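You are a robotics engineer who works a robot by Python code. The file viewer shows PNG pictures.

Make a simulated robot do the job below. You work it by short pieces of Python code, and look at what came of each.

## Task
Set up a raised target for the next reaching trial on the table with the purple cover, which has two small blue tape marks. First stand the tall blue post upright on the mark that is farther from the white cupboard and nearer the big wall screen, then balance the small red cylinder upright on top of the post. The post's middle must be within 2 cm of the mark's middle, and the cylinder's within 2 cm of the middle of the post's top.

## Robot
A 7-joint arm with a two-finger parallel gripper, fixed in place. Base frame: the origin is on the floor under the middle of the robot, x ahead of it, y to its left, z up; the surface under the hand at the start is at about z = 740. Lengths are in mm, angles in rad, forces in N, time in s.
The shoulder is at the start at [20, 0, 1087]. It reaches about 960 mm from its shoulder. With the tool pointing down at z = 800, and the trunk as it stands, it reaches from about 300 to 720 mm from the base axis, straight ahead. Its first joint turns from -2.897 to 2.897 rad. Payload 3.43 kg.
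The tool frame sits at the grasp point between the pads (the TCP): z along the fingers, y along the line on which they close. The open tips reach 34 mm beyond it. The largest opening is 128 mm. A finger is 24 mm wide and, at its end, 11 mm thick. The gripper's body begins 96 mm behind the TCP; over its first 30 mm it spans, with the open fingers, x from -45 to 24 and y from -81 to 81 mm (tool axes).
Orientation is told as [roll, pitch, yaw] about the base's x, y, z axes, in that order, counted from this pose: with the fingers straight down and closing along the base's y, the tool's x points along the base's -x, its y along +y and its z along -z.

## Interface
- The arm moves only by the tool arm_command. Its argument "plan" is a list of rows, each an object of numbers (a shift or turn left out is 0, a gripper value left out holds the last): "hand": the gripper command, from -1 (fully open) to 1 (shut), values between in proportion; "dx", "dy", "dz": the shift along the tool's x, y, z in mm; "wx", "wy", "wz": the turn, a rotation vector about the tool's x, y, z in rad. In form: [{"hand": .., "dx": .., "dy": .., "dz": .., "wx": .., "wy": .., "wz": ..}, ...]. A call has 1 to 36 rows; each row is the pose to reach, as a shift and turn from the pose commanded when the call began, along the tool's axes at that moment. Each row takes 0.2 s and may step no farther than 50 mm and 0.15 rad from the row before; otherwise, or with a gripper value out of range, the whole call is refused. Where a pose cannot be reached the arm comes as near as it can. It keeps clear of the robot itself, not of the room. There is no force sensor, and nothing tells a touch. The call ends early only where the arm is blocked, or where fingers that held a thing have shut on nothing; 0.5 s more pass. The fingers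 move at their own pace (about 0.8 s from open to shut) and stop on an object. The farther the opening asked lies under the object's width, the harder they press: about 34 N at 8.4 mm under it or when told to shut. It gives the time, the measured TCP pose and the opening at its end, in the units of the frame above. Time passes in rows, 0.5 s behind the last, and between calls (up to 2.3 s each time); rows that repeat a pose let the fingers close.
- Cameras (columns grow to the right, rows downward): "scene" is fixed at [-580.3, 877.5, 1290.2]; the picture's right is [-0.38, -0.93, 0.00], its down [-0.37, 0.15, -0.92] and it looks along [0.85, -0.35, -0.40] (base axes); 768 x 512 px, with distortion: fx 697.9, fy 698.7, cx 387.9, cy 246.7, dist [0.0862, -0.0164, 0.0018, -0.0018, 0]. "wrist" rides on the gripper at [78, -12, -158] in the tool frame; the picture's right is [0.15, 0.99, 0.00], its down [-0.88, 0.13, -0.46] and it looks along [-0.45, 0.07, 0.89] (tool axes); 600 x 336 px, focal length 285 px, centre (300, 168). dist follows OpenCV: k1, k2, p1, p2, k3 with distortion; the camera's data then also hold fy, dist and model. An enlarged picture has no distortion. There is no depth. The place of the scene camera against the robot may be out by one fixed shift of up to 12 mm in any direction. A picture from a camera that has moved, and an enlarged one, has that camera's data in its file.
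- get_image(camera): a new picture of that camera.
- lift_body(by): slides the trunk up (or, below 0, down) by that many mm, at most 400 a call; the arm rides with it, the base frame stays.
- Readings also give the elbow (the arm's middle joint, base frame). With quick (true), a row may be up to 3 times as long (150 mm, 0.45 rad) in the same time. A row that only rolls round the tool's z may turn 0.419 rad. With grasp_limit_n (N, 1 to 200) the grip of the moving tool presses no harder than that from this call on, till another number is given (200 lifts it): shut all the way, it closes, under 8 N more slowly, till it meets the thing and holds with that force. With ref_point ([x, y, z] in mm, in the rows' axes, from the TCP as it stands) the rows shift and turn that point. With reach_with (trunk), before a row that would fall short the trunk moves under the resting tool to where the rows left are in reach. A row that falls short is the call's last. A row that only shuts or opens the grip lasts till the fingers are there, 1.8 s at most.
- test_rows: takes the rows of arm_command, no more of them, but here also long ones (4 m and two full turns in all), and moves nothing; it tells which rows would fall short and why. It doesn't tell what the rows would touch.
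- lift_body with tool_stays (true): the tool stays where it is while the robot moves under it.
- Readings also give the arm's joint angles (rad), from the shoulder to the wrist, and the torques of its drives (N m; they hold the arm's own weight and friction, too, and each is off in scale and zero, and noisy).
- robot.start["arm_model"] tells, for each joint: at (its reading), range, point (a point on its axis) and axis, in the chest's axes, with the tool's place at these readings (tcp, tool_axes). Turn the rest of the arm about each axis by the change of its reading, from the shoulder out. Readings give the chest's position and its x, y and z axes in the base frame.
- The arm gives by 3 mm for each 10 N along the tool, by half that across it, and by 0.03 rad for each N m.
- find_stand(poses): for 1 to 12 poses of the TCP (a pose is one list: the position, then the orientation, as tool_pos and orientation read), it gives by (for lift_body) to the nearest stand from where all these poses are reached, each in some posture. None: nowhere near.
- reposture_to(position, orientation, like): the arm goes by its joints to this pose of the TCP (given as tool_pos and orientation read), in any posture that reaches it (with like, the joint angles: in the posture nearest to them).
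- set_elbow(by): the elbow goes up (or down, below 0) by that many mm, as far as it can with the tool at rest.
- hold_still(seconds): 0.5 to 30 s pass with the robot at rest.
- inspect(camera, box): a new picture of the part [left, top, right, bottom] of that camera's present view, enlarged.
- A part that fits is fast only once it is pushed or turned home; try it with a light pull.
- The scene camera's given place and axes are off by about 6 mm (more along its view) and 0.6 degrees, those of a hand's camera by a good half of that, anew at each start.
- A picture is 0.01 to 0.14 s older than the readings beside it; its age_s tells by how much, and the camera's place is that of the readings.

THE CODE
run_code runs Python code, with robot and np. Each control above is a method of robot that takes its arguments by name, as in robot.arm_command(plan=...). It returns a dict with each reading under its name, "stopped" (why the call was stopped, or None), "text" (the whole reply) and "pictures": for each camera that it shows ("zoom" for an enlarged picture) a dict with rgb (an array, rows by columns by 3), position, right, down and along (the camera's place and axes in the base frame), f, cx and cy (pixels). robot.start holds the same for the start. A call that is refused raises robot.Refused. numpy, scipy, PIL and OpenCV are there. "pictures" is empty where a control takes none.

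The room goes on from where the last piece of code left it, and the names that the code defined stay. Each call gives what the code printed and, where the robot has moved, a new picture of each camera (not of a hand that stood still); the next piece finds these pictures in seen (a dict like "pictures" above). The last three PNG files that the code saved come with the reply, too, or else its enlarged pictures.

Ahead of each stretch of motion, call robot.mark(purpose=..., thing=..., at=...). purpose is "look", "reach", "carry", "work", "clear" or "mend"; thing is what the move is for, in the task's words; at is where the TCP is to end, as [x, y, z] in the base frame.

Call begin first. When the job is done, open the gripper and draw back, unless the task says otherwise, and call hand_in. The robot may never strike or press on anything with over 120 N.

Request:
begin()

```text
The code runs in /workdir/runs/start0.
time_s: 0.0
tool_pos: [-37.3, 497.8, 1134.7]
orientation: [0.0, 0.0, -0.001]
finger_gap: 127.8
joint angles: [-1.353, 0.358, 0.45, 1.429, -0.155, 1.391, 1.805]
joint torques: [1.23, -13.07, 0.04, -7.97, -0.16, -0.23, -0.06]
elbow: [39.3, 156.7, 1411.6]
trunk travel left (down, up): [-151.0, 174.0]
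chest position: [0.7, -0.9, 1086.6]
chest axes: [[1.0, -0.0004, 0.0], [0.0004, 1.0, 0.0], [0.0, 0.0, 1.0]]
at 0 s; pictures: scene, wrist
```

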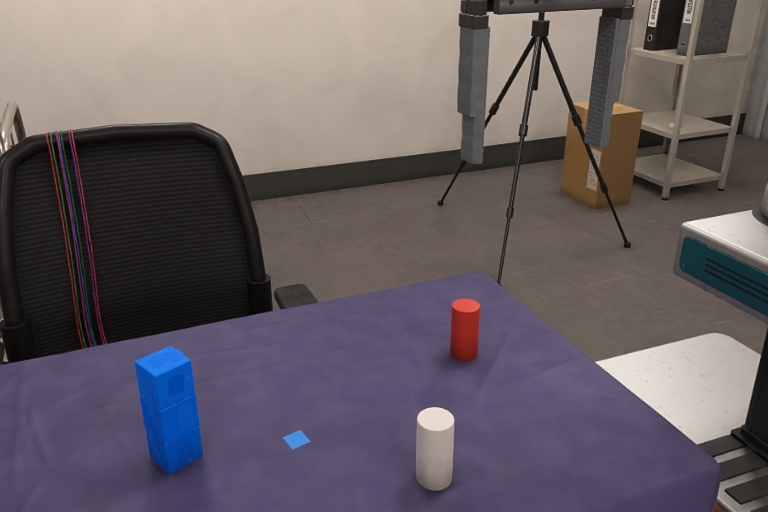

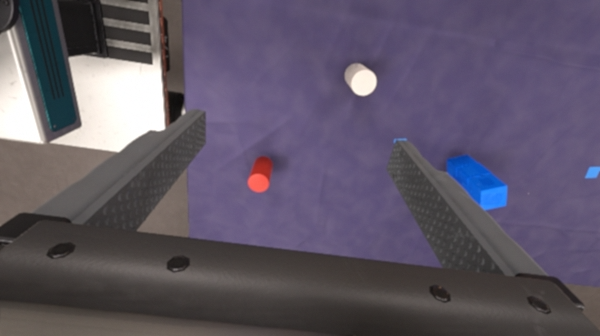

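```python
s=robot.start
for k,v in s.items():
    if k!='pictures': print(k,v)
for c,p in s['pictures'].items():
    print(c,{k:v for k,v in p.items() if k!='rgb'})
from PIL import Image
for c,p in s['pictures'].items():
    im=Image.fromarray(p['rgb']); im.resize((im.width*2,im.height*2),Image.LANCZOS).save(c+'0.png')
```

```text
stopped None
text time_s: 0.0
tool_pos: [-37.3, 497.8, 1134.7]
orientation: [0.0, 0.0, -0.001]
finger_gap: 127.8
joint angles: [-1.353, 0.358, 0.45, 1.429, -0.155, 1.391, 1.805]
joint torques: [1.23, -13.07, 0.04, -7.97, -0.16, -0.23, -0.06]
elbow: [39.3, 156.7, 1411.6]
trunk travel left (down, up): [-151.0, 174.0]
chest position: [0.7, -0.9, 1086.6]
chest axes: [[1.0, -0.0004, 0.0], [0.0004, 1.0, 0.0], [0.0, 0.0, 1.0]]
time_s 0.0
tool_pos [-37.3, 497.8, 1134.7]
orientation [0.0, 0.0, -0.001]
finger_gap 127.8
joint angles [-1.353, 0.358, 0.45, 1.429, -0.155, 1.391, 1.805]
joint torques [1.23, -13.07, 0.04, -7.97, -0.16, -0.23, -0.06]
elbow [39.3, 156.7, 1411.6]
trunk travel left (down, up) [-151.0, 174.0]
chest position [0.7, -0.9, 1086.6]
chest axes [[1.0, -0.0004, 0.0], [0.0004, 1.0, 0.0], [0.0, 0.0, 1.0]]
arm_model {'at': [-1.35176, 0.35744, 0.44942, 1.42855, -0.15516, 1.39033, 1.80537], 'range': [[-2.86234, 2.86234], [-1.46608, 2.05949], [-2.56563, 2.56563], [0.03491, 2.56563], [-2.86234, 2.86234], [-2.00713, 2.00713], [-3.00197, 3.00197]], 'point': [[20.0, 0.0, -150.0], [20.0, 0.0, 0.0], [28.2, 36.9, 101.2], [38.7, 156.0, 325.9], [17.1, 270.7, 340.8], [-37.0, 498.5, 298.2], [-37.0, 498.5, 228.2]], 'axis': [[0.0, 0.0, -1.0], [-0.9761, 0.2172, 0.0], [0.076, 0.3416, 0.9368], [-0.9676, -0.2016, 0.152], [-0.2276, 0.9571, -0.1792], [-0.9729, -0.2314, 0.0], [0.0, 0.0002, -1.0]], 'slides': [False, False, False, False, False, False, False], 'tcp':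 [-37.0, 498.5, 47.2], 'tool_axes': [[-1.0, 0.001, 0.0], [0.001, 1.0, 0.0002], [0.0, 0.0002, -1.0]]}
scene {'position': array([-580.3,  877.5, 1290.2]), 'right': array([-0.3788, -0.9255,  0.    ]), 'down': array([-0.3672,  0.1503, -0.9179]), 'along': array([ 0.8495, -0.3477, -0.3967]), 'f': 697.9, 'cx': 387.9, 'cy': 246.7, 'fy': 698.7, 'dist': array([ 0.0862, -0.0164,  0.0018, -0.0018,  0.    ]), 'model': 'radial', 'age_s': 0.044}
wrist {'position': array([-116.5,  486.8, 1291.9]), 'right': array([-1.452e-01,  9.894e-01, -2.000e-04]), 'down': array([0.8807, 0.1294, 0.4556]), 'along': array([ 0.4509,  0.066 , -0.8901]), 'f': 285.1, 'cx': 300.0, 'cy': 168.0, 'age_s': 0.048}
at 0 s; pictures: scene0.png, wrist0.png
```

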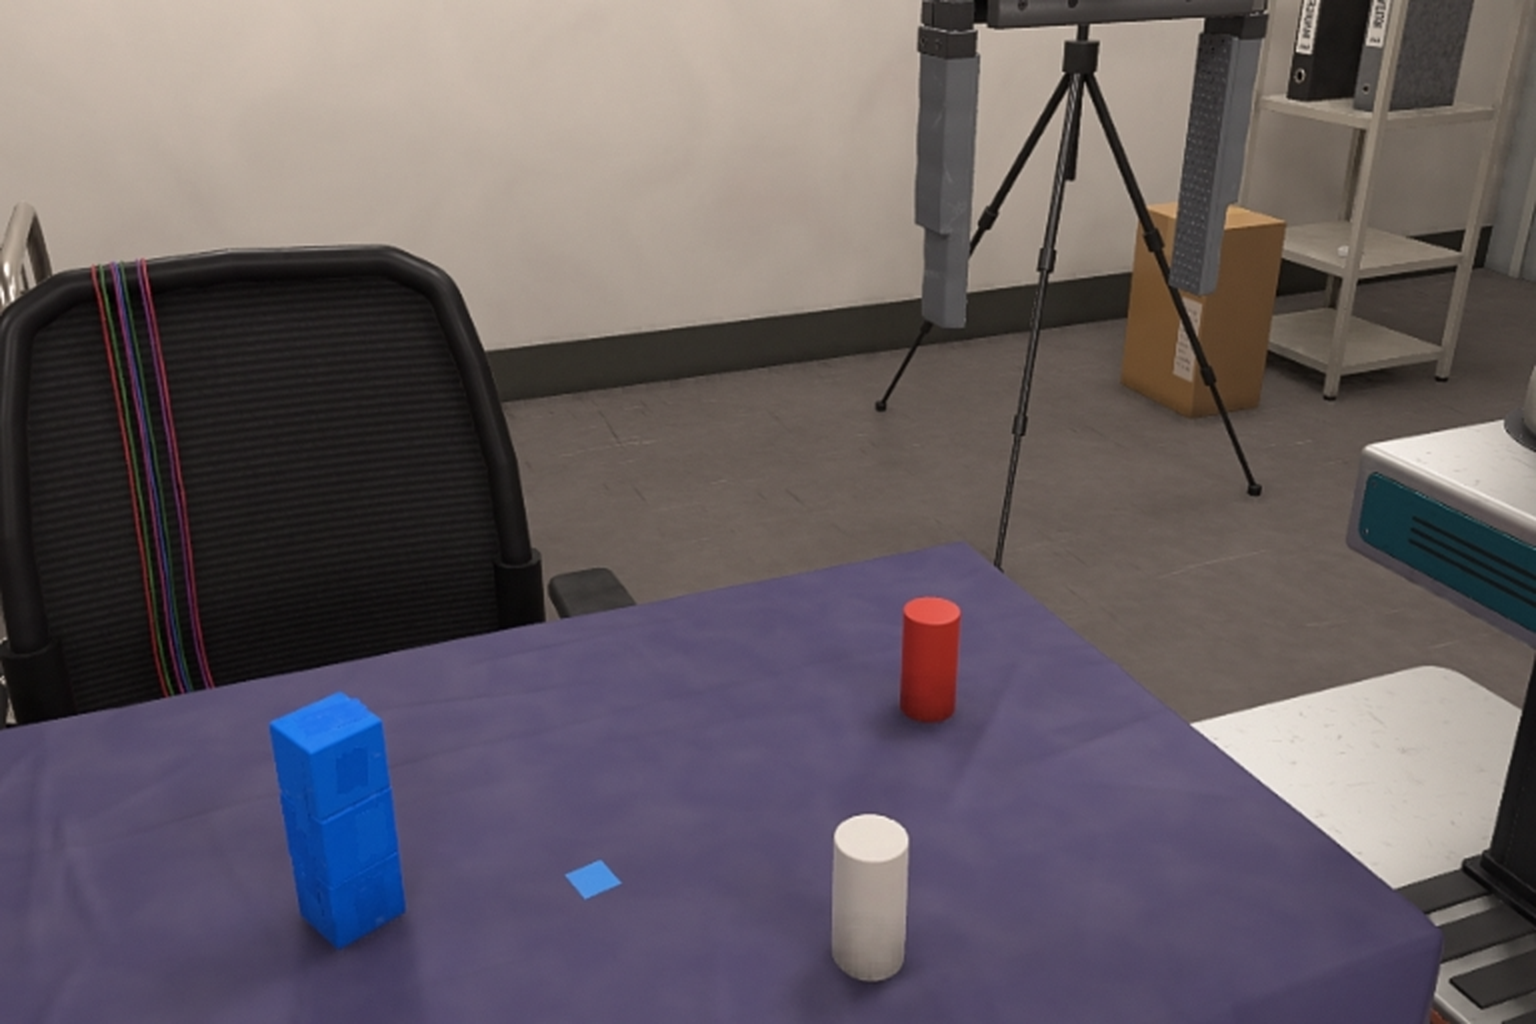

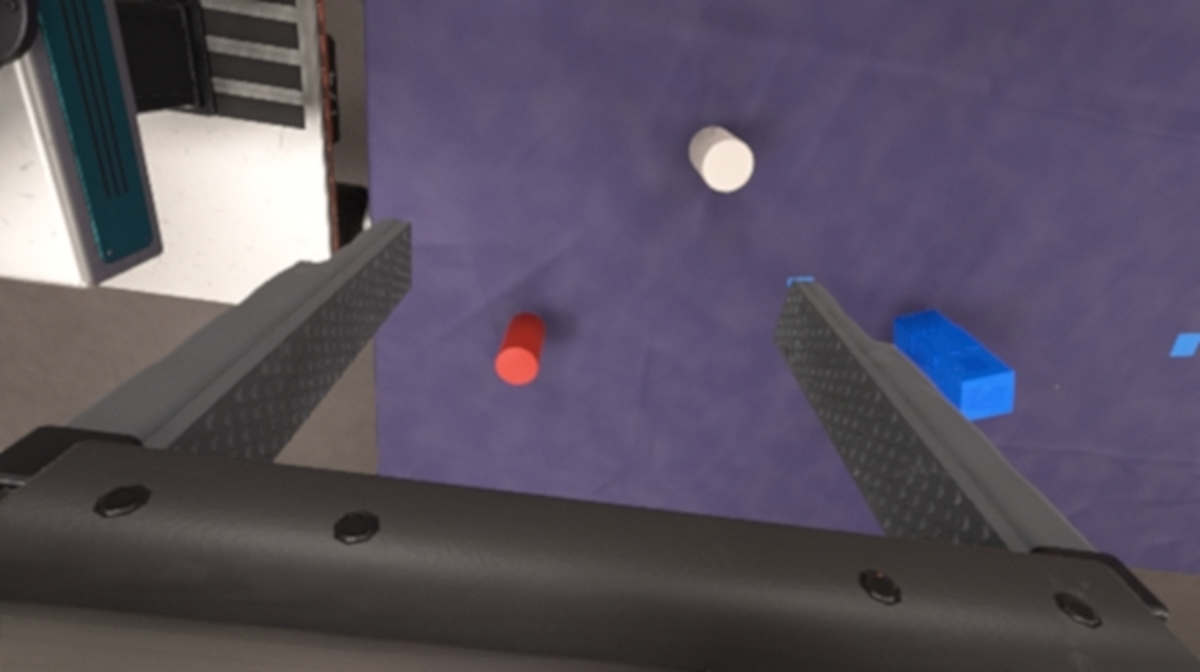

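```python
import cv2
def ray(p,u,v):
    if 'dist' in p and p.get('dist') is not None:
        K=np.array([[p['f'],0,p['cx']],[0,p.get('fy',p['f']),p['cy']],[0,0,1]])
        x,y=cv2.undistortPoints(np.array([[[u,v]]],float),K,np.array(p['dist']))[0,0]
    else:
        x=(u-p['cx'])/p['f'];y=(v-p['cy'])/p.get('fy',p['f'])
    d=np.array(p['along'])+x*np.array(p['right'])+y*np.array(p['down'])
    return np.array(p['position']),d/np.linalg.norm(d)
def onz(p,u,v,z=740):
    o,d=ray(p,u,v); return o+d*(z-o[2])/d[2]
def tri(*rs):
    A=np.zeros((3,3));b=np.zeros(3)
    for o,d in rs:
        M=np.eye(3)-np.outer(d,d);A+=M;b+=M@o
    x=np.linalg.solve(A,b)
    return x,[np.linalg.norm(np.cross(x-o,d)) for o,d in rs]
def proj(p,X):
    X=np.array(X,float)-p['position']
    x=X@p['right']/(X@p['along']);y=X@p['down']/(X@p['along'])
    if p.get('dist') is not None:
        k1,k2,p1,p2,k3=p['dist'];r2=x*x+y*y;f=1+k1*r2+k2*r2*r2+k3*r2**3
        x,y=x*f+2*p1*x*y+p2*(r2+2*x*x),y*f+p1*(r2+2*y*y)+2*p2*x*y
    return np.array([p['cx']+p['f']*x,p['cy']+p.get('fy',p['f'])*y])
np.set_printoptions(precision=3,suppress=True)
S=s['pictures']['scene'];W=s['pictures']['wrist']
print('mark1',onz(S,296.5,439.5),onz(W,400,142))
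print('mark2',onz(W,593,172.5))
print('red top',tri(ray(S,465.5,305.5),ray(W,258.7,182.5)))
print('white top',tri(ray(S,435.5,418.5),ray(W,363.5,82.5)))
print('blue top',tri(ray(S,163.5,361.5),ray(W,493,197.5)))
print('table corner',onz(S,482,272),onz(S,719,464))
for i,b in enumerate([[110,335,240,485],[420,280,510,375],[260,410,340,470]]):
    z=robot.inspect(camera='scene',box=b)['pictures']['zoom']
    globals()['Z%d'%i]=z
    print({k:v for k,v in z.items() if k!='rgb'},z['rgb'].shape)
    Image.fromarray(z['rgb']).save('z%d.png'%i)
```

```text
mark1 [ 97.97  718.882 740.   ] [ 72.846 724.47  740.   ]
mark2 [  80.719 1164.779  740.   ]
red top (array([160.659, 453.564, 834.36 ]), [np.float64(5.709290984966209), np.float64(5.709290984966124)])
white top (array([-44.961, 600.518, 834.134]), [np.float64(4.130095510492574), np.float64(4.130095510492667)])
blue top (array([101.465, 854.473, 880.145]), [np.float64(1.5231833317160288), np.float64(1.5231833317162675)])
table corner [424.731 279.859 740.   ] [-121.68   281.322  740.   ]
{'position': array([-580.3,  877.5, 1290.2]), 'right': array([-0.379, -0.925,  0.   ]), 'down': array([-0.367,  0.15 , -0.918]), 'along': array([ 0.85 , -0.348, -0.397]), 'f': 2419.4, 'cx': 1110.0, 'cy': -300.3, 'age_s': 0.044} (512, 768, 3)
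{'position': array([-580.3,  877.5, 1290.2]), 'right': array([-0.379, -0.925,  0.   ]), 'down': array([-0.367,  0.15 , -0.918]), 'along': array([ 0.85 , -0.348, -0.397]), 'f': 3780.2, 'cx': -32.8, 'cy': -179.4, 'age_s': 0.044} (512, 768, 3)
{'position': array([-580.3,  877.5, 1290.2]), 'right': array([-0.379, -0.925,  0.   ]), 'down': array([-0.367,  0.15 , -0.918]), 'along': array([ 0.85 , -0.348, -0.397]), 'f': 6045.1, 'cx': 1137.3, 'cy': -1399.5, 'age_s': 0.044} (512, 768, 3)
at 0 s; pictures: z0.png, z1.png, z2.png
```

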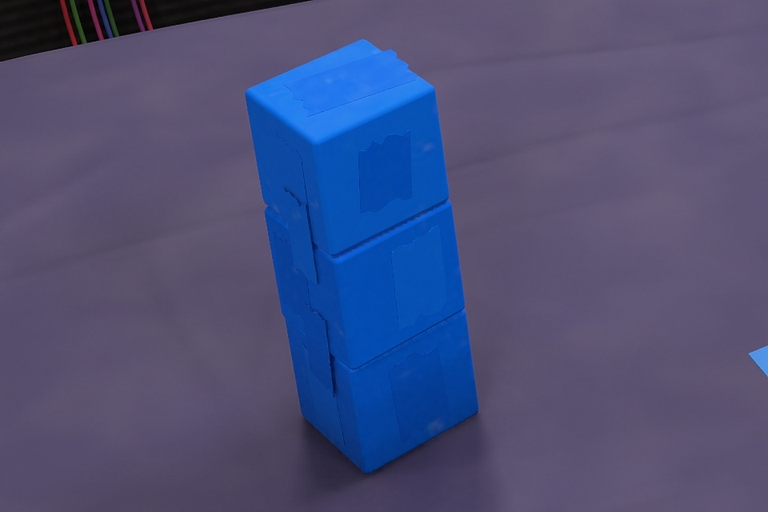

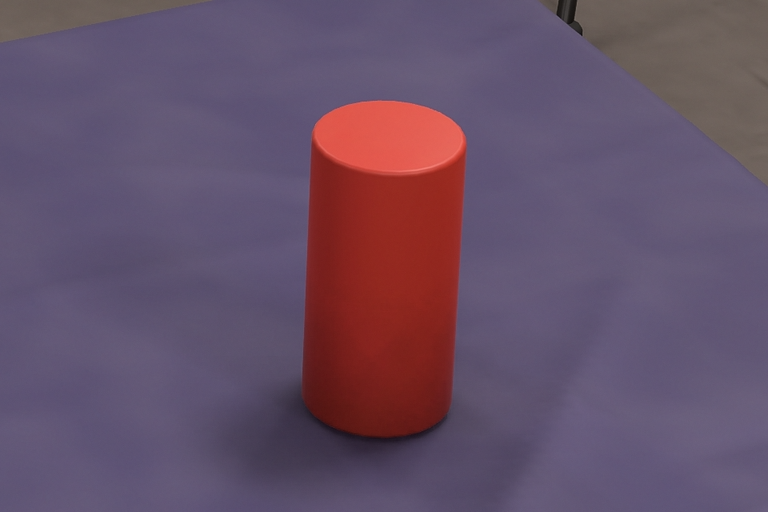

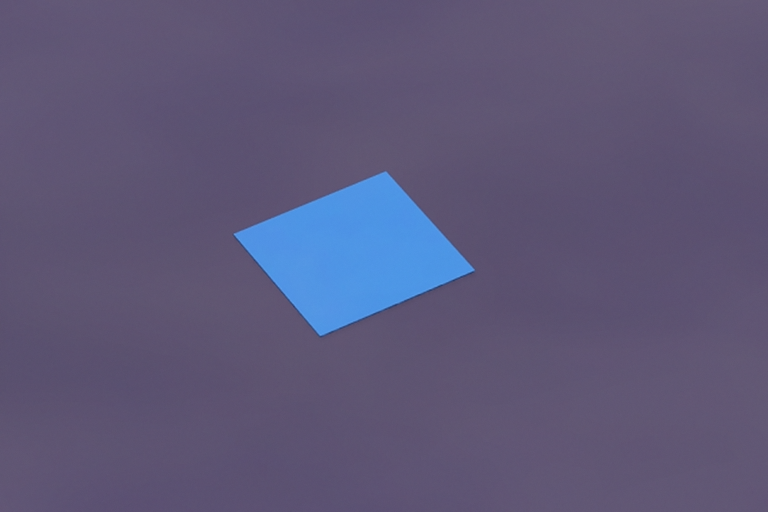

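```python
for i,(c,b) in enumerate([('wrist',[370,120,530,220]),('wrist',[220,140,300,200]),('scene',[568,0,768,200])]):
    z=robot.inspect(camera=c,box=b)['pictures']['zoom']
    globals()['Y%d'%i]=z
    print({k:v for k,v in z.items() if k!='rgb'},z['rgb'].shape)
    Image.fromarray(z['rgb']).save('z%d.png'%i)
```

```text
{'position': array([-116.5,  486.8, 1291.9]), 'right': array([-0.145,  0.989, -0.   ]), 'down': array([0.881, 0.129, 0.456]), 'along': array([ 0.451,  0.066, -0.89 ]), 'f': 958.0, 'cx': -204.0, 'cy': 161.3, 'age_s': 0.048} (336, 600, 3)
{'position': array([-116.5,  486.8, 1291.9]), 'right': array([-0.145,  0.989, -0.   ]), 'down': array([0.881, 0.129, 0.456]), 'along': array([ 0.451,  0.066, -0.89 ]), 'f': 1596.7, 'cx': 524.0, 'cy': 156.8, 'age_s': 0.048} (336, 600, 3)
{'position': array([-580.3,  877.5, 1290.2]), 'right': array([-0.379, -0.925,  0.   ]), 'down': array([-0.367,  0.15 , -0.918]), 'along': array([ 0.85 , -0.348, -0.397]), 'f': 1811.0, 'cx': -260.4, 'cy': 631.4, 'age_s': 0.044} (512, 768, 3)
at 0 s; pictures: z0.png, z1.png, z2.png
```

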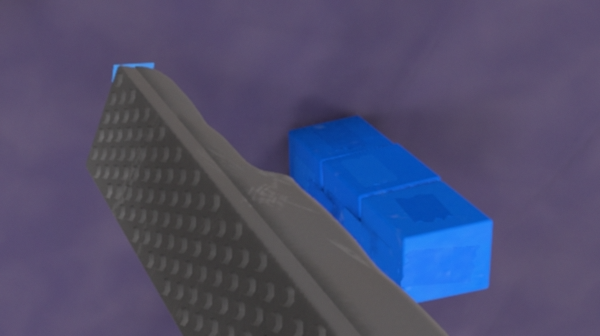

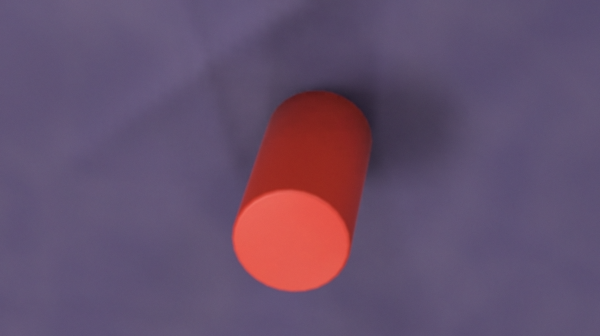

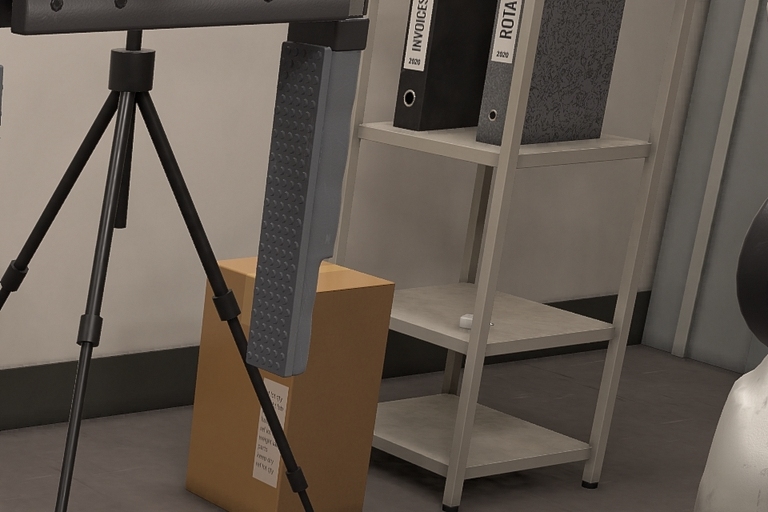

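```python
pairs={'top -x-y':(Z0,(435,87),Y0,(403,237)),'top -x+y':(Z0,(316,142),Y0,(493,220)),'top +x+y':(Z0,(246,91),Y0,(489,288)),
'bot -x-y':(Z0,(479,411),Y0,(289,131)),'bot -x+y':(Z0,(367,474),Y0,(359,115)),
'mark -x-y':(Z2,(475,270),Y0,(113,65)),'mark -x+y':(Z2,(320,336),Y0,(154,63)),
'red top':(Z1,(389,136),Y1,(291,240))}
for k,(a,pa,b,pb) in pairs.items():
    x,e=tri(ray(a,*pa),ray(b,*pb));print(k,x,np.round(e,1))
for z in (740,750):
    print(z,[onz(Z2,*p,z) for p in [(233,234),(386,171),(475,270),(320,336)]])
    print(z,[onz(Z0,*p,z) for p in [(302,415),(367,474),(479,411)]])
print([onz(Z0,*p,882) for p in [(246,91),(363,39),(435,87),(316,142)]])
# finger tips
for sy in(-1,1):
  for sx in (-1,1):
    print(sx,sy,proj(S,[-37.3+12*sx,497.8+64*sy,1134.7-34]),proj(W,[-37.3+12*sx,497.8+64*sy,1134.7-34]))
z=robot.inspect(camera='scene',box=[440,60,630,185])['pictures']['zoom'];F0=z
Image.fromarray(z['rgb']).save('z0.png')
for sy in(-1,1):
  for sx in (-1,1):
    print(sx,sy,proj(F0,[-37.3+12*sx,497.8+64*sy,1134.7-34]))
```

```text
top -x-y [ 91.24  827.293 880.985] [2. 2.]
top -x+y [ 73.929 865.124 882.022] [0.9 0.9]
top +x+y [112.619 882.541 881.437] [0.6 0.6]
bot -x-y [ 91.085 826.762 755.993] [1.7 1.7]
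bot -x+y [ 74.186 864.799 756.117] [1.4 1.4]
mark -x-y [ 65.819 707.448 755.377] [3. 3.]
mark -x+y [ 60.606 730.856 755.716] [2.6 2.6]
red top [161.168 452.946 834.667] [5.5 5.5]
740 [array([108.324, 733.588, 740.   ]), array([113.705, 709.773, 740.   ]), array([ 87.852, 704.204, 740.   ]), array([ 82.463, 727.977, 740.   ])]
740 [array([134.088, 882.296, 740.   ]), array([ 95.683, 865.247, 740.   ]), array([113.341, 826.213, 740.   ])]
750 [array([ 95.808, 736.204, 750.   ]), array([101.091, 712.822, 750.   ]), array([ 75.708, 707.353, 750.   ]), array([ 70.417, 730.695, 750.   ])]
750 [array([121.104, 882.208, 750.   ]), array([ 83.397, 865.47 , 750.   ]), array([100.734, 827.145, 750.   ])]
[array([112.607, 882.829, 882.   ]), array([130.524, 845.749, 882.   ]), array([ 92.778, 828.371, 882.   ]), array([ 75.335, 865.574, 882.   ])]
-1 -1 [604.289 156.064] [210.041 117.655]
1 -1 [588.715 149.918] [209.944 149.275]
-1 1 [487.938 171.362] [389.491 142.711]
1 1 [475.132 164.318] [380.419 171.842]
-1 -1 [664.9   392.454]
1 -1 [602.44  367.318]
-1 1 [195.662 452.926]
1 1 [143.541 424.207]
at 0 s; pictures: z0.png
```

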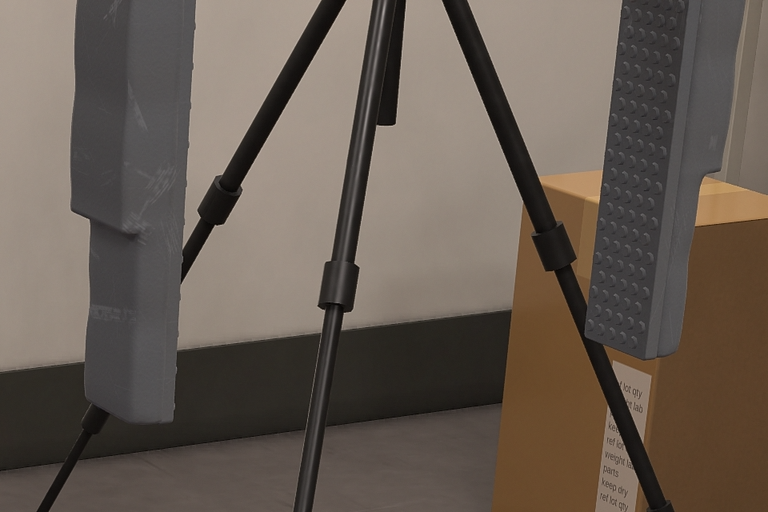

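```python
from scipy.spatial.transform import Rotation as Rot, Slerp
from scipy.interpolate import CubicSpline, PchipInterpolator
R0=np.diag([-1.,1,-1])
def R_of(o): return Rot.from_euler('xyz',o).as_matrix()@R0
def o_of(R): return Rot.from_matrix(R@R0.T).as_euler('xyz')
def Rt(az,t):
    a,t=np.radians([az,t])
    z=np.array([np.sin(t)*np.cos(a),np.sin(t)*np.sin(a),-np.cos(t)]);x=np.array([np.cos(t)*np.cos(a),np.cos(t)*np.sin(a),np.sin(t)])
    return np.stack([x,np.cross(z,x),z],1)
cmd={'q':np.array([*s['tool_pos'],179.95,0.]),'hand':-1.}
def path(wps,v=35,w=0.11,nmin=4):
    # wps: rows of x,y,z,az,tilt ; smooth path with eased ends
    Q=np.array([cmd['q']]+[list(q) for q in wps],float)
    def cost(a,b): return max(np.linalg.norm(a[:3]-b[:3])/v,Rot.from_matrix(Rt(*a[3:]).T@Rt(*b[3:])).magnitude()/w,1e-6)
    u=np.r_[0,np.cumsum([cost(a,b) for a,b in zip(Q[:-1],Q[1:])])]
    f=PchipInterpolator(u,Q)
    uu=np.linspace(0,u[-1],400);P=f(uu)
    c=np.r_[0,np.cumsum([cost(a,b) for a,b in zip(P[:-1],P[1:])])]
    n=max(nmin,int(np.ceil(c[-1]+2.6)))
    k=np.arange(n)+0.5
    sp=np.minimum(1,np.minimum(k/2.0,(n-k)/3.0));t=np.cumsum(sp)/sp.sum()
    return f(np.interp(t*c[-1],c,uu))
def rows(P,hand=None):
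    p0=cmd['q'][:3];Rc=Rt(*cmd['q'][3:]);out=[]
    for i,q in enumerate(P):
        d=Rc.T@(q[:3]-p0);w=Rot.from_matrix(Rc.T@Rt(*q[3:])).as_rotvec()
        r=dict(zip(['dx','dy','dz','wx','wy','wz'],map(float,[*d,*w])))
        if hand is not None: r['hand']=float(hand[i] if np.ndim(hand) else hand)
        out.append(r)
    return out
def go(P,hand=None,**kw):
    r=robot.arm_command(plan=rows(P,hand),**kw)
    cmd['q']=np.array(P[-1],float)
    print(r['text']);print('stopped',r['stopped'],'err',np.array(r['tool_pos'])-cmd['q'][:3],Rot.from_matrix(R_of(r['orientation'])@Rt(*cmd['q'][3:]).T).as_rotvec())
    return r
P=path([[148,755,915,114.7,78]])
print(len(P));print(P)
print(np.array([q[:3]-251*Rt(*q[3:])[:,2] for q in P]))
print(robot.test_rows(plan=rows(P))['text'])
for t in (60,65,70,78):
    print(t,robot.test_rows(plan=rows(list(P)+[np.array([102,855,845,114.7,t]),np.array([102,855,870,114.7,t]),np.array([76,722,845,102,t])]))['text'])
print(robot.find_stand(poses=[[80,1153,845,*o_of(Rt(87,88))]])['text'])
```

```text
19
[[ -34.492  501.697 1131.371  178.961    1.182]
 [ -26.07   513.388 1121.385  175.995    4.727]
 [ -14.839  528.976 1108.07   172.041    9.455]
 [  -3.609  544.564 1094.755  168.086   14.182]
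 [   7.621  560.152 1081.439  164.132   18.909]
 [  18.852  575.739 1068.124  160.177   23.636]
 [  30.082  591.327 1054.809  156.223   28.364]
 [  41.312  606.915 1041.494  152.268   33.091]
 [  52.542  622.503 1028.179  148.314   37.818]
 [  63.773  638.091 1014.864  144.359   42.545]
 [  75.003  653.679 1001.548  140.405   47.273]
 [  86.233  669.267  988.233  136.45    52.   ]
 [  97.464  684.855  974.918  132.495   56.727]
 [ 108.694  700.442  961.603  128.541   61.455]
 [ 119.924  716.03   948.288  124.586   66.182]
 [ 131.155  731.618  934.973  120.632   70.909]
 [ 140.513  744.608  923.877  117.336   74.848]
 [ 146.128  752.402  917.219  115.359   77.212]
 [ 148.     755.     915.     114.7     78.   ]]
[[ -29.316  501.603 1382.318]
 [  -5.435  511.943 1371.531]
 [  25.994  523.267 1355.66 ]
 [  56.561  531.869 1338.105]
 [  85.863  537.911 1318.894]
 [ 113.522  541.613 1298.067]
 [ 139.202  543.251 1275.677]
 [ 162.61   543.147 1251.783]
 [ 183.504  541.663 1226.459]
 [ 201.702  539.195 1199.786]
 [ 217.082  536.16  1171.854]
 [ 229.587  532.991 1142.764]
 [ 239.226  530.123 1112.623]
 [ 246.074  527.985 1081.545]
 [ 250.269  526.988 1049.651]
 [ 252.01   527.521 1017.067]
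 [ 251.769  529.389  989.481]
 [ 250.963  531.214  972.776]
 [ 250.593  531.948  967.186]]
every row is in reach
60 every row is in reach
65 every row is in reach
70 every row is in reach
78 every row is in reach
by: None
at 0 s; pictures: scene, wrist
```

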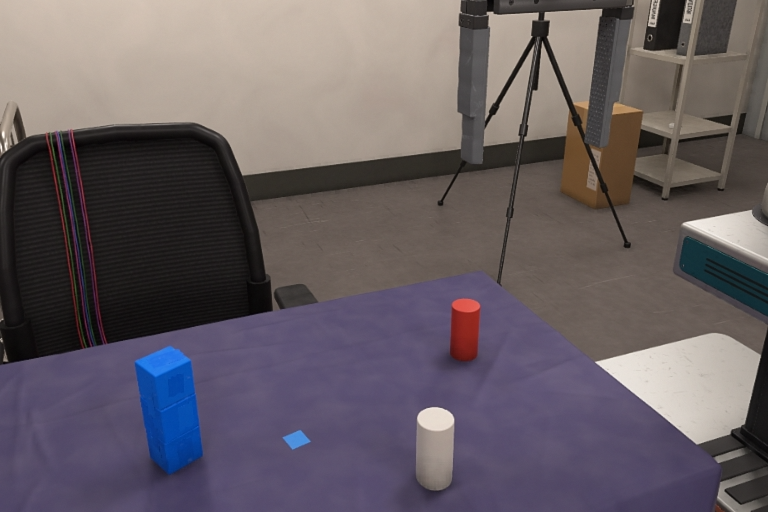

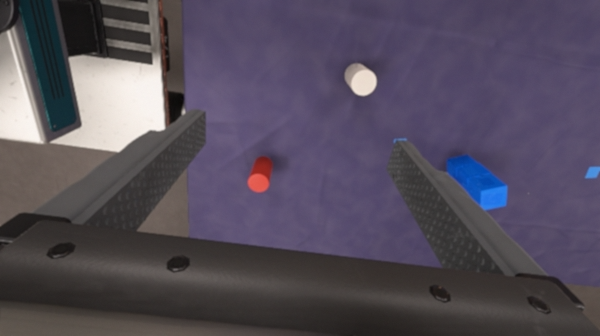

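```python
robot.mark(purpose='reach',thing='tall blue post',at=[102,855,845])
r1=go(P,hand=-1)
print(r1['pictures'].keys())
W1=robot.get_image(camera='wrist')['pictures']['wrist']
im=Image.fromarray(W1['rgb']); im.resize((im.width*2,im.height*2),Image.LANCZOS).save('w1.png')
```

```text
time_s: 4.3
tool_pos: [148.6, 756.8, 914.9]
orientation: [0.011, 1.358, -1.131]
finger_gap: 127.8
joint angles: [-0.518, 1.548, 1.216, 1.381, 0.918, 0.176, 0.71]
joint torques: [1.32, -17.35, 6.51, -2.53, -0.07, 0.86, -0.13]
elbow: [314.8, 205.8, 1083.8]
joints allow a turn about the tool's z of: [2.443, -5.585]
trunk travel left (down, up): [-151.0, 174.0]
chest position: [0.7, -0.9, 1086.6]
chest axes: [[1.0, 0.0, 0.0001], [0.0, 1.0, 0.0], [-0.0001, 0.0, 1.0]]
stopped None err [ 0.6  1.8 -0.1] [-0.002 -0.004 -0.002]
dict_keys([])
at 4 s; pictures: scene, wrist, w1.png
```

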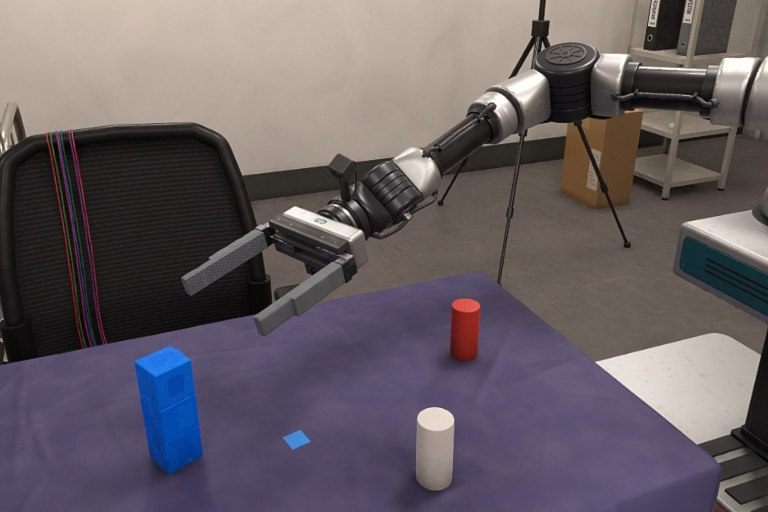

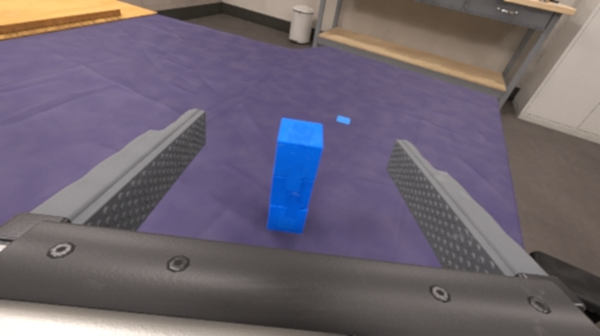

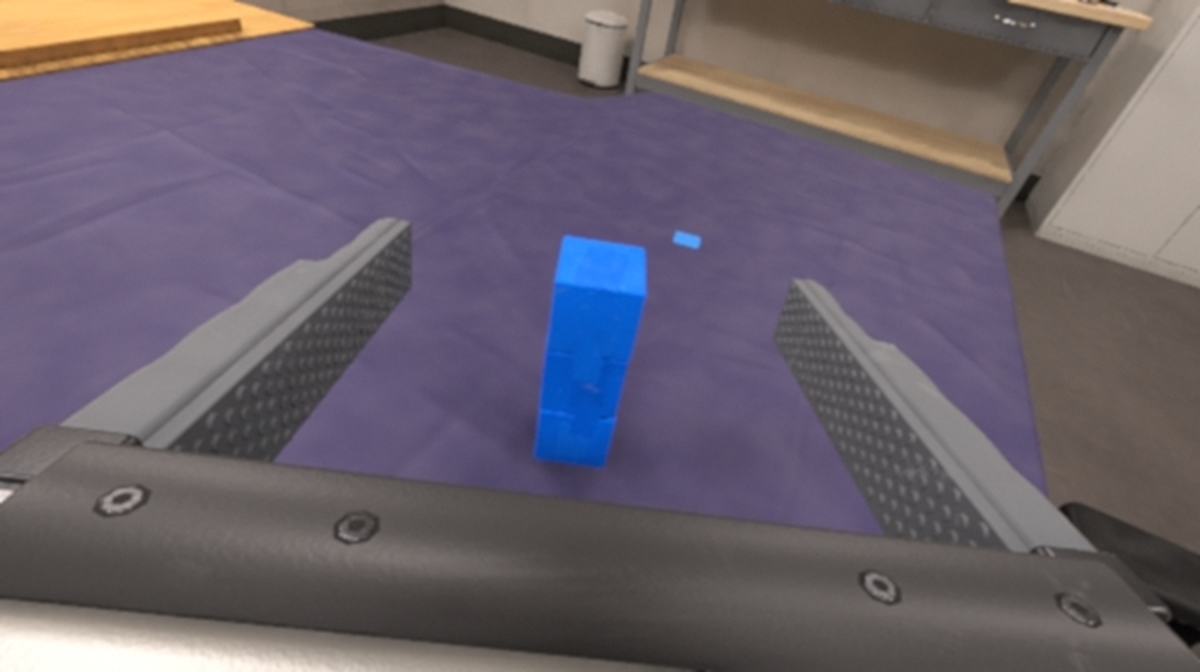

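```python
for uv in [(519,118),(599,143)]:
    c=onz(W1,*uv,0);print('cupboard',c,np.linalg.norm(c[:2]-[76,722]),np.linalg.norm(c[:2]-[77,1153]))
print('mark2',tri(ray(W1,343.3,120),ray(W,593,172.5)))
for i,(c,b) in enumerate([('wrist',[220,105,380,240]),('wrist',[420,0,600,160]),('scene',[160,230,340,350])]):
    z=robot.inspect(camera=c,box=b)['pictures']['zoom']
    globals()['X%d'%i]=z
    print({k:v for k,v in z.items() if k!='rgb'},z['rgb'].shape)
    im=Image.fromarray(z['rgb']);im.resize((im.width*2,im.height*2),Image.LANCZOS).save('z%d.png'%i)
```

```text
cupboard [1145.836 3760.754    0.   ] 3221.579056821432 2818.295300122322
cupboard [1797.471 3757.335    0.   ] 3489.515490730808 3121.310432124329
mark2 (array([  80.24 , 1164.99 ,  737.529]), [np.float64(1.9743164068614778), np.float64(1.9743164068614767)])
{'position': array([ 195.2,  625.1, 1024.7]), 'right': array([0.886, 0.44 , 0.147]), 'down': array([ 0.384, -0.517, -0.765]), 'along': array([-0.261,  0.734, -0.627]), 'f': 709.6, 'cx': 300.0, 'cy': 156.8, 'age_s': 0.047} (336, 600, 3)
{'position': array([ 195.2,  625.1, 1024.7]), 'right': array([0.886, 0.44 , 0.147]), 'down': array([ 0.384, -0.517, -0.765]), 'along': array([-0.261,  0.734, -0.627]), 'f': 598.8, 'cx': -30.0, 'cy': 352.8, 'age_s': 0.047} (336, 600, 3)
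{'position': array([-580.3,  877.5, 1290.2]), 'right': array([-0.379, -0.925,  0.   ]), 'down': array([-0.367,  0.15 , -0.918]), 'along': array([ 0.85 , -0.348, -0.397]), 'f': 2989.2, 'cx': 969.1, 'cy': 71.3, 'age_s': 0.043} (512, 768, 3)
at 4 s; pictures: z0.png, z1.png, z2.png
```

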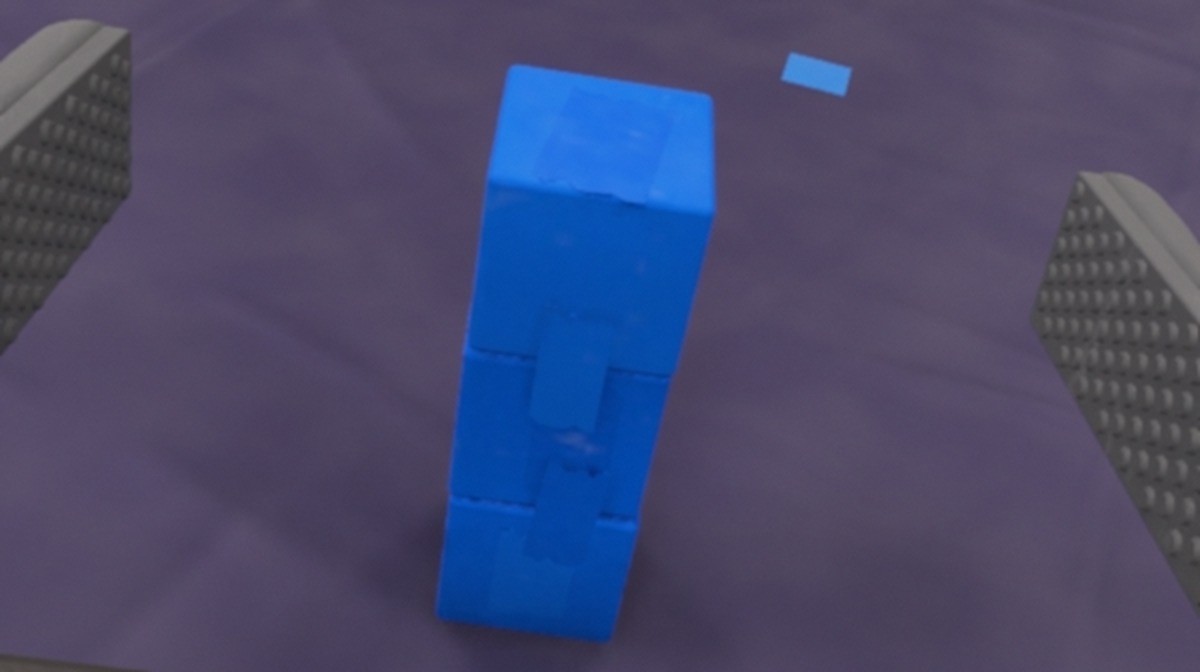

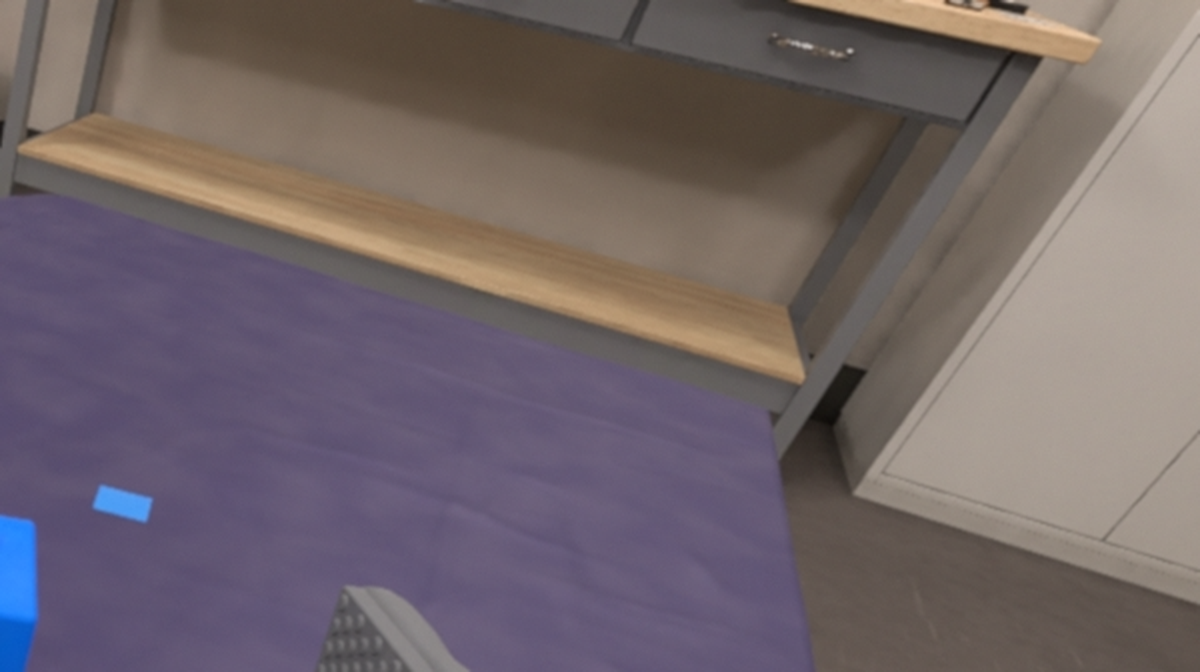

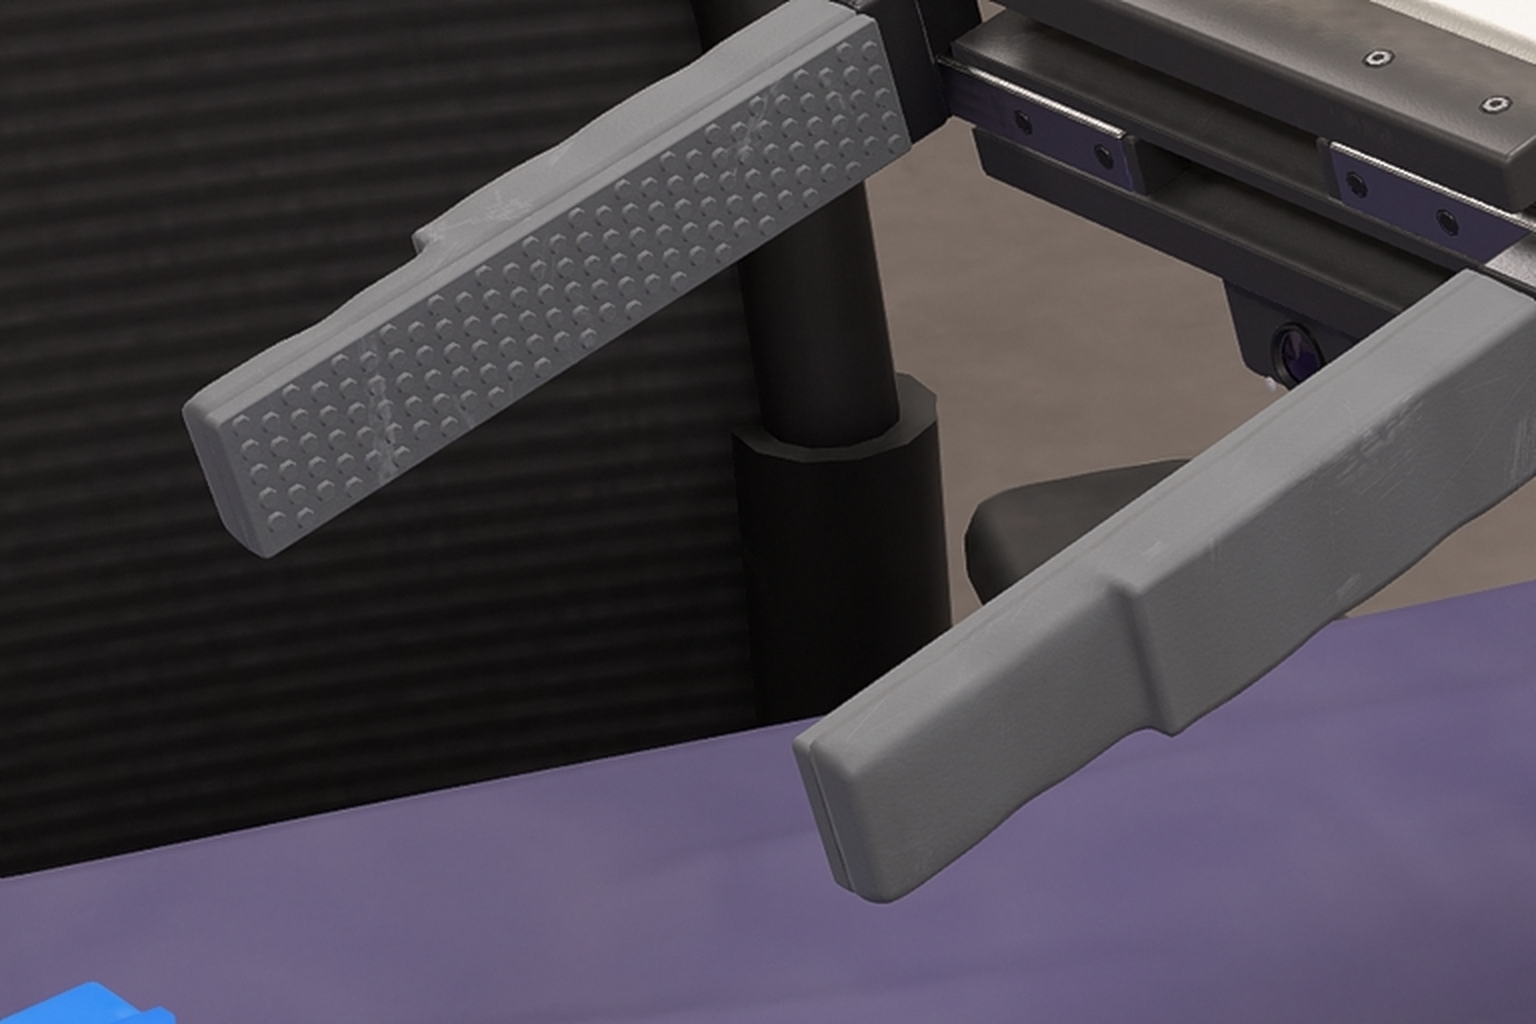

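```python
from scipy.optimize import least_squares
T0=(np.array(s['tool_pos']),R_of(s['orientation']));T1=(np.array(r1['tool_pos']),R_of(r1['orientation']))
names=dict(tz=745,px=102,py=855,pa=np.radians(24.7),pw=42,ph=126,mx=76,my=722,ma=0.22,mw=24,rx=161,ry=453,rh=80,m2x=80,m2y=1160)
def camfix(p,c,T=None):
    q=dict(p)
    if T is None: dp=c[0:3];dR=Rot.from_rotvec(c[3:6]).as_matrix()
    else: dp=T[1]@c[6:9];dR=Rot.from_rotvec(T[1]@c[9:12]).as_matrix()
    q['position']=p['position']+dp
    for k in('right','down','along'): q[k]=dR@p[k]
    return q
def sq(x,y,a,w,i,j,z): return np.array([x+w/2*(i*np.cos(a)-j*np.sin(a)),y+w/2*(i*np.sin(a)+j*np.cos(a)),z])
post=lambda i,j,t:(lambda v:sq(v['px'],v['py'],v['pa'],v['pw'],i,j,v['tz']+t*v['ph']))
mk=lambda i,j:(lambda v:sq(v['mx'],v['my'],v['ma'],v['mw'],i,j,v['tz']+0.2))
tip=lambda T,i,j,g=127.8:(lambda v:T[0]+T[1]@np.array([12*i,g/2*j,34]))
red=lambda v:np.array([v['rx'],v['ry'],v['tz']+v['rh']])
m2=lambda v:np.array([v['m2x'],v['m2y'],v['tz']])
h=lambda u,v:(u/2,v/2)
obs=[(Z0,None,(435,87),post(-1,-1,1)),(Z0,None,(316,142),post(-1,1,1)),(Z0,None,(246,91),post(1,1,1)),(Z0,None,(363,39),post(1,-1,1)),
(Z0,None,(479,411),post(-1,-1,0)),(Z0,None,(367,474),post(-1,1,0)),(Z0,None,(302,415),post(1,1,0)),
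(Y0,T0,(403,237),post(-1,-1,1)),(Y0,T0,(493,220),post(-1,1,1)),(Y0,T0,(489,288),post(1,1,1)),(Y0,T0,(289,131),post(-1,-1,0)),(Y0,T0,(359,115),post(-1,1,0)),
(X0,T1,h(487,181),post(-1,-1,1)),(X0,T1,h(715,213),post(1,-1,1)),(X0,T1,h(712,95),post(1,1,1)),(X0,T1,h(510,64),post(-1,1,1)),(X0,T1,h(436,618),post(-1,-1,0)),(X0,T1,h(611,642),post(1,-1,0)),
(Z2,None,(475,270),mk(-1,-1)),(Z2,None,(320,336),mk(-1,1)),(Z2,None,(233,234),mk(1,1)),(Z2,None,(386,171),mk(1,-1)),(Y0,T0,(113,65),mk(-1,-1)),(Y0,T0,(154,63),mk(-1,1)),
(Z1,None,(389,136),red),(Y1,T0,(291,240),red),(X0,T1,h(816,74),m2),(W,T0,(593,172.5),m2),
(X0,T1,h(129,30),tip(T1,1,-1)),(X0,T1,h(131,193),tip(T1,-1,-1)),(X0,T1,h(1079,172),tip(T1,1,1)),(X0,T1,h(1030,320),tip(T1,-1,1)),
(X2,None,h(216,416),tip(T1,1,1)),(X2,None,h(266,560),tip(T1,-1,1)),(X2,None,h(793,738),tip(T1,1,-1)),(X2,None,h(835,886),tip(T1,-1,-1)),
(F0,None,(644,360),tip(T0,1,-1)),(F0,None,(584,335),tip(T0,-1,-1)),(F0,None,(174,421),tip(T0,1,1))]
sig=np.array([8]*3+[0.01]*3+[3]*3+[0.006]*3)
def solve(verbose=True):
    global C,V
    def res(x):
        c=x[:12];v=dict(zip(names,x[12:]));out=[]
        for p,T,uv,f in obs:
            q=camfix(p,c,T);X=f(v)
            out+=list((proj(q,X)-uv)/p['f']*((X-q['position'])@q['along'])/0.6)
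        return np.r_[out,c/sig]
    r=least_squares(res,np.r_[np.zeros(12),list(names.values())],x_scale='jac',loss='soft_l1')
    C=r.x[:12];V=dict(zip(names,r.x[12:]))
    sd=np.sqrt(np.diag(np.linalg.inv(r.jac.T@r.jac)))
    print(C);print({k:(round(float(V[k]),3),round(float(e),2)) for k,e in zip(V,sd[12:])})
    if verbose: print((r.fun[:-12]*0.6).reshape(-1,2).round(1).tolist())
solve()
```

```text
[-5.292  4.565  0.879  0.004  0.008 -0.008 -6.282  1.361 10.632  0.002
 -0.001 -0.003]
{'tz': (740.373, 0.64), 'px': (107.816, 0.39), 'py': (856.277, 0.5), 'pa': (0.421, 0.01), 'pw': (42.173, 0.3), 'ph': (128.557, 0.52), 'mx': (80.548, 0.74), 'my': (722.103, 0.56), 'ma': (0.224, 0.02), 'mw': (24.63, 0.45), 'rx': (165.705, 1.76), 'ry': (449.993, 0.83), 'rh': (80.646, 1.59), 'm2x': (81.154, 0.67), 'm2y': (1150.221, 1.55)}
[[0.1, 0.2], [-0.3, 0.4], [-0.3, 0.0], [0.2, 0.0], [-0.2, -0.2], [0.2, 0.0], [-0.5, -0.2], [0.9, 1.4], [-0.0, 0.3], [-0.0, 0.1], [-0.2, -0.2], [-0.2, -0.5], [0.3, -0.3], [-0.0, -0.0], [-0.3, 0.3], [-0.1, 0.4], [-0.1, 0.6], [-0.5, 0.2], [0.1, -0.8], [-0.2, -0.4], [0.1, 0.5], [0.4, 0.0], [0.1, 0.2], [0.3, -0.3], [0.2, 0.1], [0.1, 0.1], [0.1, -0.5], [-0.2, -0.1], [0.7, -0.4], [0.4, 0.3], [-0.3, -0.9], [-0.5, -0.1], [0.3, 1.2], [0.4, 0.3], [-1.0, -0.3], [-0.5, -0.6], [0.1, -0.0], [-0.3, 0.1], [1.6, -0.0]]
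at 4 s; pictures: none, as the robot has not moved
```

```python
def camfix(p,c,T=None):
    q=dict(p)
    if T is None: dp=c[0:3];dR=Rot.from_rotvec(c[3:6]).as_matrix();k=1+c[12]
    else: dp=T[1]@c[6:9];dR=Rot.from_rotvec(T[1]@c[9:12]).as_matrix();k=1+c[13]
    q['position']=p['position']+dp;q['f']=p['f']*k
    if 'fy' in p:q['fy']=p['fy']*k
    for k in('right','down','along'): q[k]=dR@p[k]
    return q
sig=np.array([8]*3+[0.01]*3+[4]*3+[0.006]*3+[0.015]*2)
def solve(verbose=True):
    global C,V
    def res(x):
        c=x[:14];v=dict(zip(names,x[14:]));out=[]
        for p,T,uv,f in obs:
            q=camfix(p,c,T);X=f(v)
            out+=list((proj(q,X)-uv)/p['f']*((X-q['position'])@q['along'])/0.6)
        return np.r_[out,c/sig]
    r=least_squares(res,np.r_[np.zeros(14),list(names.values())],x_scale='jac')
    C=r.x[:14];V=dict(zip(names,r.x[14:]))
    sd=np.sqrt(np.diag(np.linalg.inv(r.jac.T@r.jac)))
    print(C);print({k:(round(float(V[k]),3),round(float(e),2)) for k,e in zip(V,sd[14:])})
    if verbose: print((r.fun[:-14]*0.6).reshape(-1,2).round(1).tolist())
solve()
print(Rt(114.3,70)[:,1]@[V['px']-107.8,V['py']-856.3,0])
Pa=path([[132,802,865,114.3,71],[107.5,856,845,114.3,68]],v=22)
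print(Pa)
print(robot.test_rows(plan=rows(list(Pa)+[np.array(q) for q in [[107.5,856,870,114.3,68],[80,722,870,103,68],[80,722,845,103,68],[100,640,900,103,60]]]))['text'])
```

```text
[-6.973  3.594  2.143  0.005  0.008 -0.006 -6.24   1.416 10.549  0.002
 -0.001 -0.003  0.002 -0.001]
{'tz': (740.174, 0.51), 'px': (107.741, 0.34), 'py': (856.422, 0.39), 'pa': (0.42, 0.01), 'pw': (42.265, 0.25), 'ph': (128.625, 0.44), 'mx': (80.475, 0.65), 'my': (722.229, 0.46), 'ma': (0.222, 0.02), 'mw': (24.627, 0.42), 'rx': (166.225, 1.71), 'ry': (449.935, 1.04), 'rh': (80.261, 1.61), 'm2x': (81.068, 0.71), 'm2y': (1150.652, 1.3)}
[[0.1, 0.2], [-0.5, 0.5], [-0.4, 0.0], [0.3, 0.0], [-0.1, -0.2], [0.2, 0.0], [-0.5, -0.2], [0.8, 1.3], [-0.1, 0.1], [-0.2, 0.0], [-0.3, -0.3], [-0.2, -0.6], [0.2, -0.3], [-0.1, 0.0], [-0.3, 0.4], [-0.1, 0.4], [-0.2, 0.5], [-0.5, 0.2], [0.1, -0.8], [-0.3, -0.4], [0.1, 0.5], [0.4, 0.1], [0.2, 0.1], [0.3, -0.3], [0.3, 0.1], [0.2, 0.2], [0.2, -0.5], [-0.2, -0.1], [0.7, -0.4], [0.4, 0.3], [-0.4, -0.9], [-0.6, -0.1], [0.5, 1.1], [0.6, 0.1], [-1.0, -0.4], [-0.5, -0.7], [-0.1, -0.0], [-0.5, 0.0], [1.3, 0.0]]
-0.0030202943613375725
[[147.296 757.726 910.675 114.659  77.402]
 [144.743 766.477 898.167 114.538  75.672]
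 [140.338 779.591 882.866 114.399  73.543]
 [134.825 794.579 869.827 114.311  71.7  ]
 [128.226 811.389 859.871 114.3    70.248]
 [120.496 828.866 852.095 114.3    69.102]
 [113.429 843.821 847.4   114.3    68.39 ]
 [108.999 852.941 845.479 114.3    68.082]
 [107.5   856.    845.    114.3    68.   ]]
every row is in reach
at 4 s; pictures: scene, wrist
```

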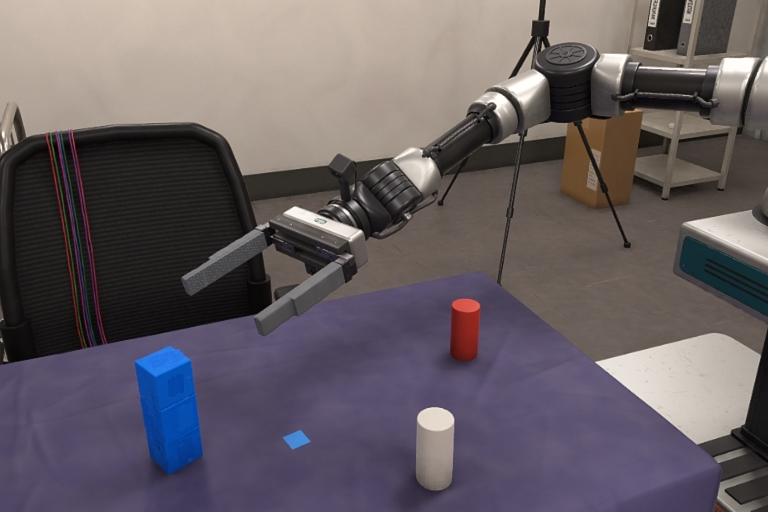

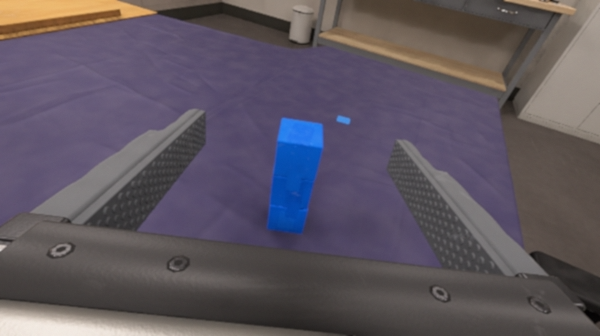

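```python
Pa=path([[132,802,862,114.3,71],[107.4,855.5,841,114.2,68]],v=22)
robot.mark(purpose='reach',thing='tall blue post',at=[107.7,856.4,841])
r2=go(Pa,hand=np.linspace(-0.9,-0.2,len(Pa)))
W2=robot.get_image(camera='wrist')['pictures']['wrist']
T2=(np.array(r2['tool_pos']),R_of(r2['orientation']))
from PIL import ImageDraw
def show(p,T,pts,name,k=2):
    im=Image.fromarray(p['rgb']);im=im.resize((im.width*k,im.height*k),Image.LANCZOS);d=ImageDraw.Draw(im)
    for X in pts:
        u,v=proj(camfix(p,C,T),X)*k;d.ellipse([u-3,v-3,u+3,v+3],outline='yellow')
    im.save(name)
pc=[post(i,j,t)(V) for i in(-1,1) for j in (-1,1) for t in (0,1)]
show(W2,T2,pc+[tip(T2,i,j,r2['finger_gap'])(V) for i in(-1,1) for j in(-1,1)],'w2.png')
print(T2[1].T@(np.array([V['px'],V['py'],841])-T2[0]))
```

```text
time_s: 6.5
tool_pos: [107.1, 856.1, 841.1]
orientation: [-0.007, 1.189, -1.152]
finger_gap: 77.2
joint angles: [-1.042, 1.522, 0.733, 0.749, 0.895, 0.389, 1.213]
joint torques: [0.75, -21.66, 2.75, -6.84, 0.41, 0.2, -0.14]
elbow: [180.1, 322.6, 1077.6]
joints allow a turn about the tool's z of: [1.92, -5.236]
trunk travel left (down, up): [-151.0, 174.0]
chest position: [0.7, -0.9, 1086.6]
chest axes: [[1.0, 0.0, 0.0], [0.0, 1.0, 0.0], [0.0, 0.0, 1.0]]
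stopped None err [-0.3  0.6  0.1] [0.001 0.003 0.003]
[-0.08   0.718  0.063]
at 7 s; pictures: scene, wrist, w2.png
```

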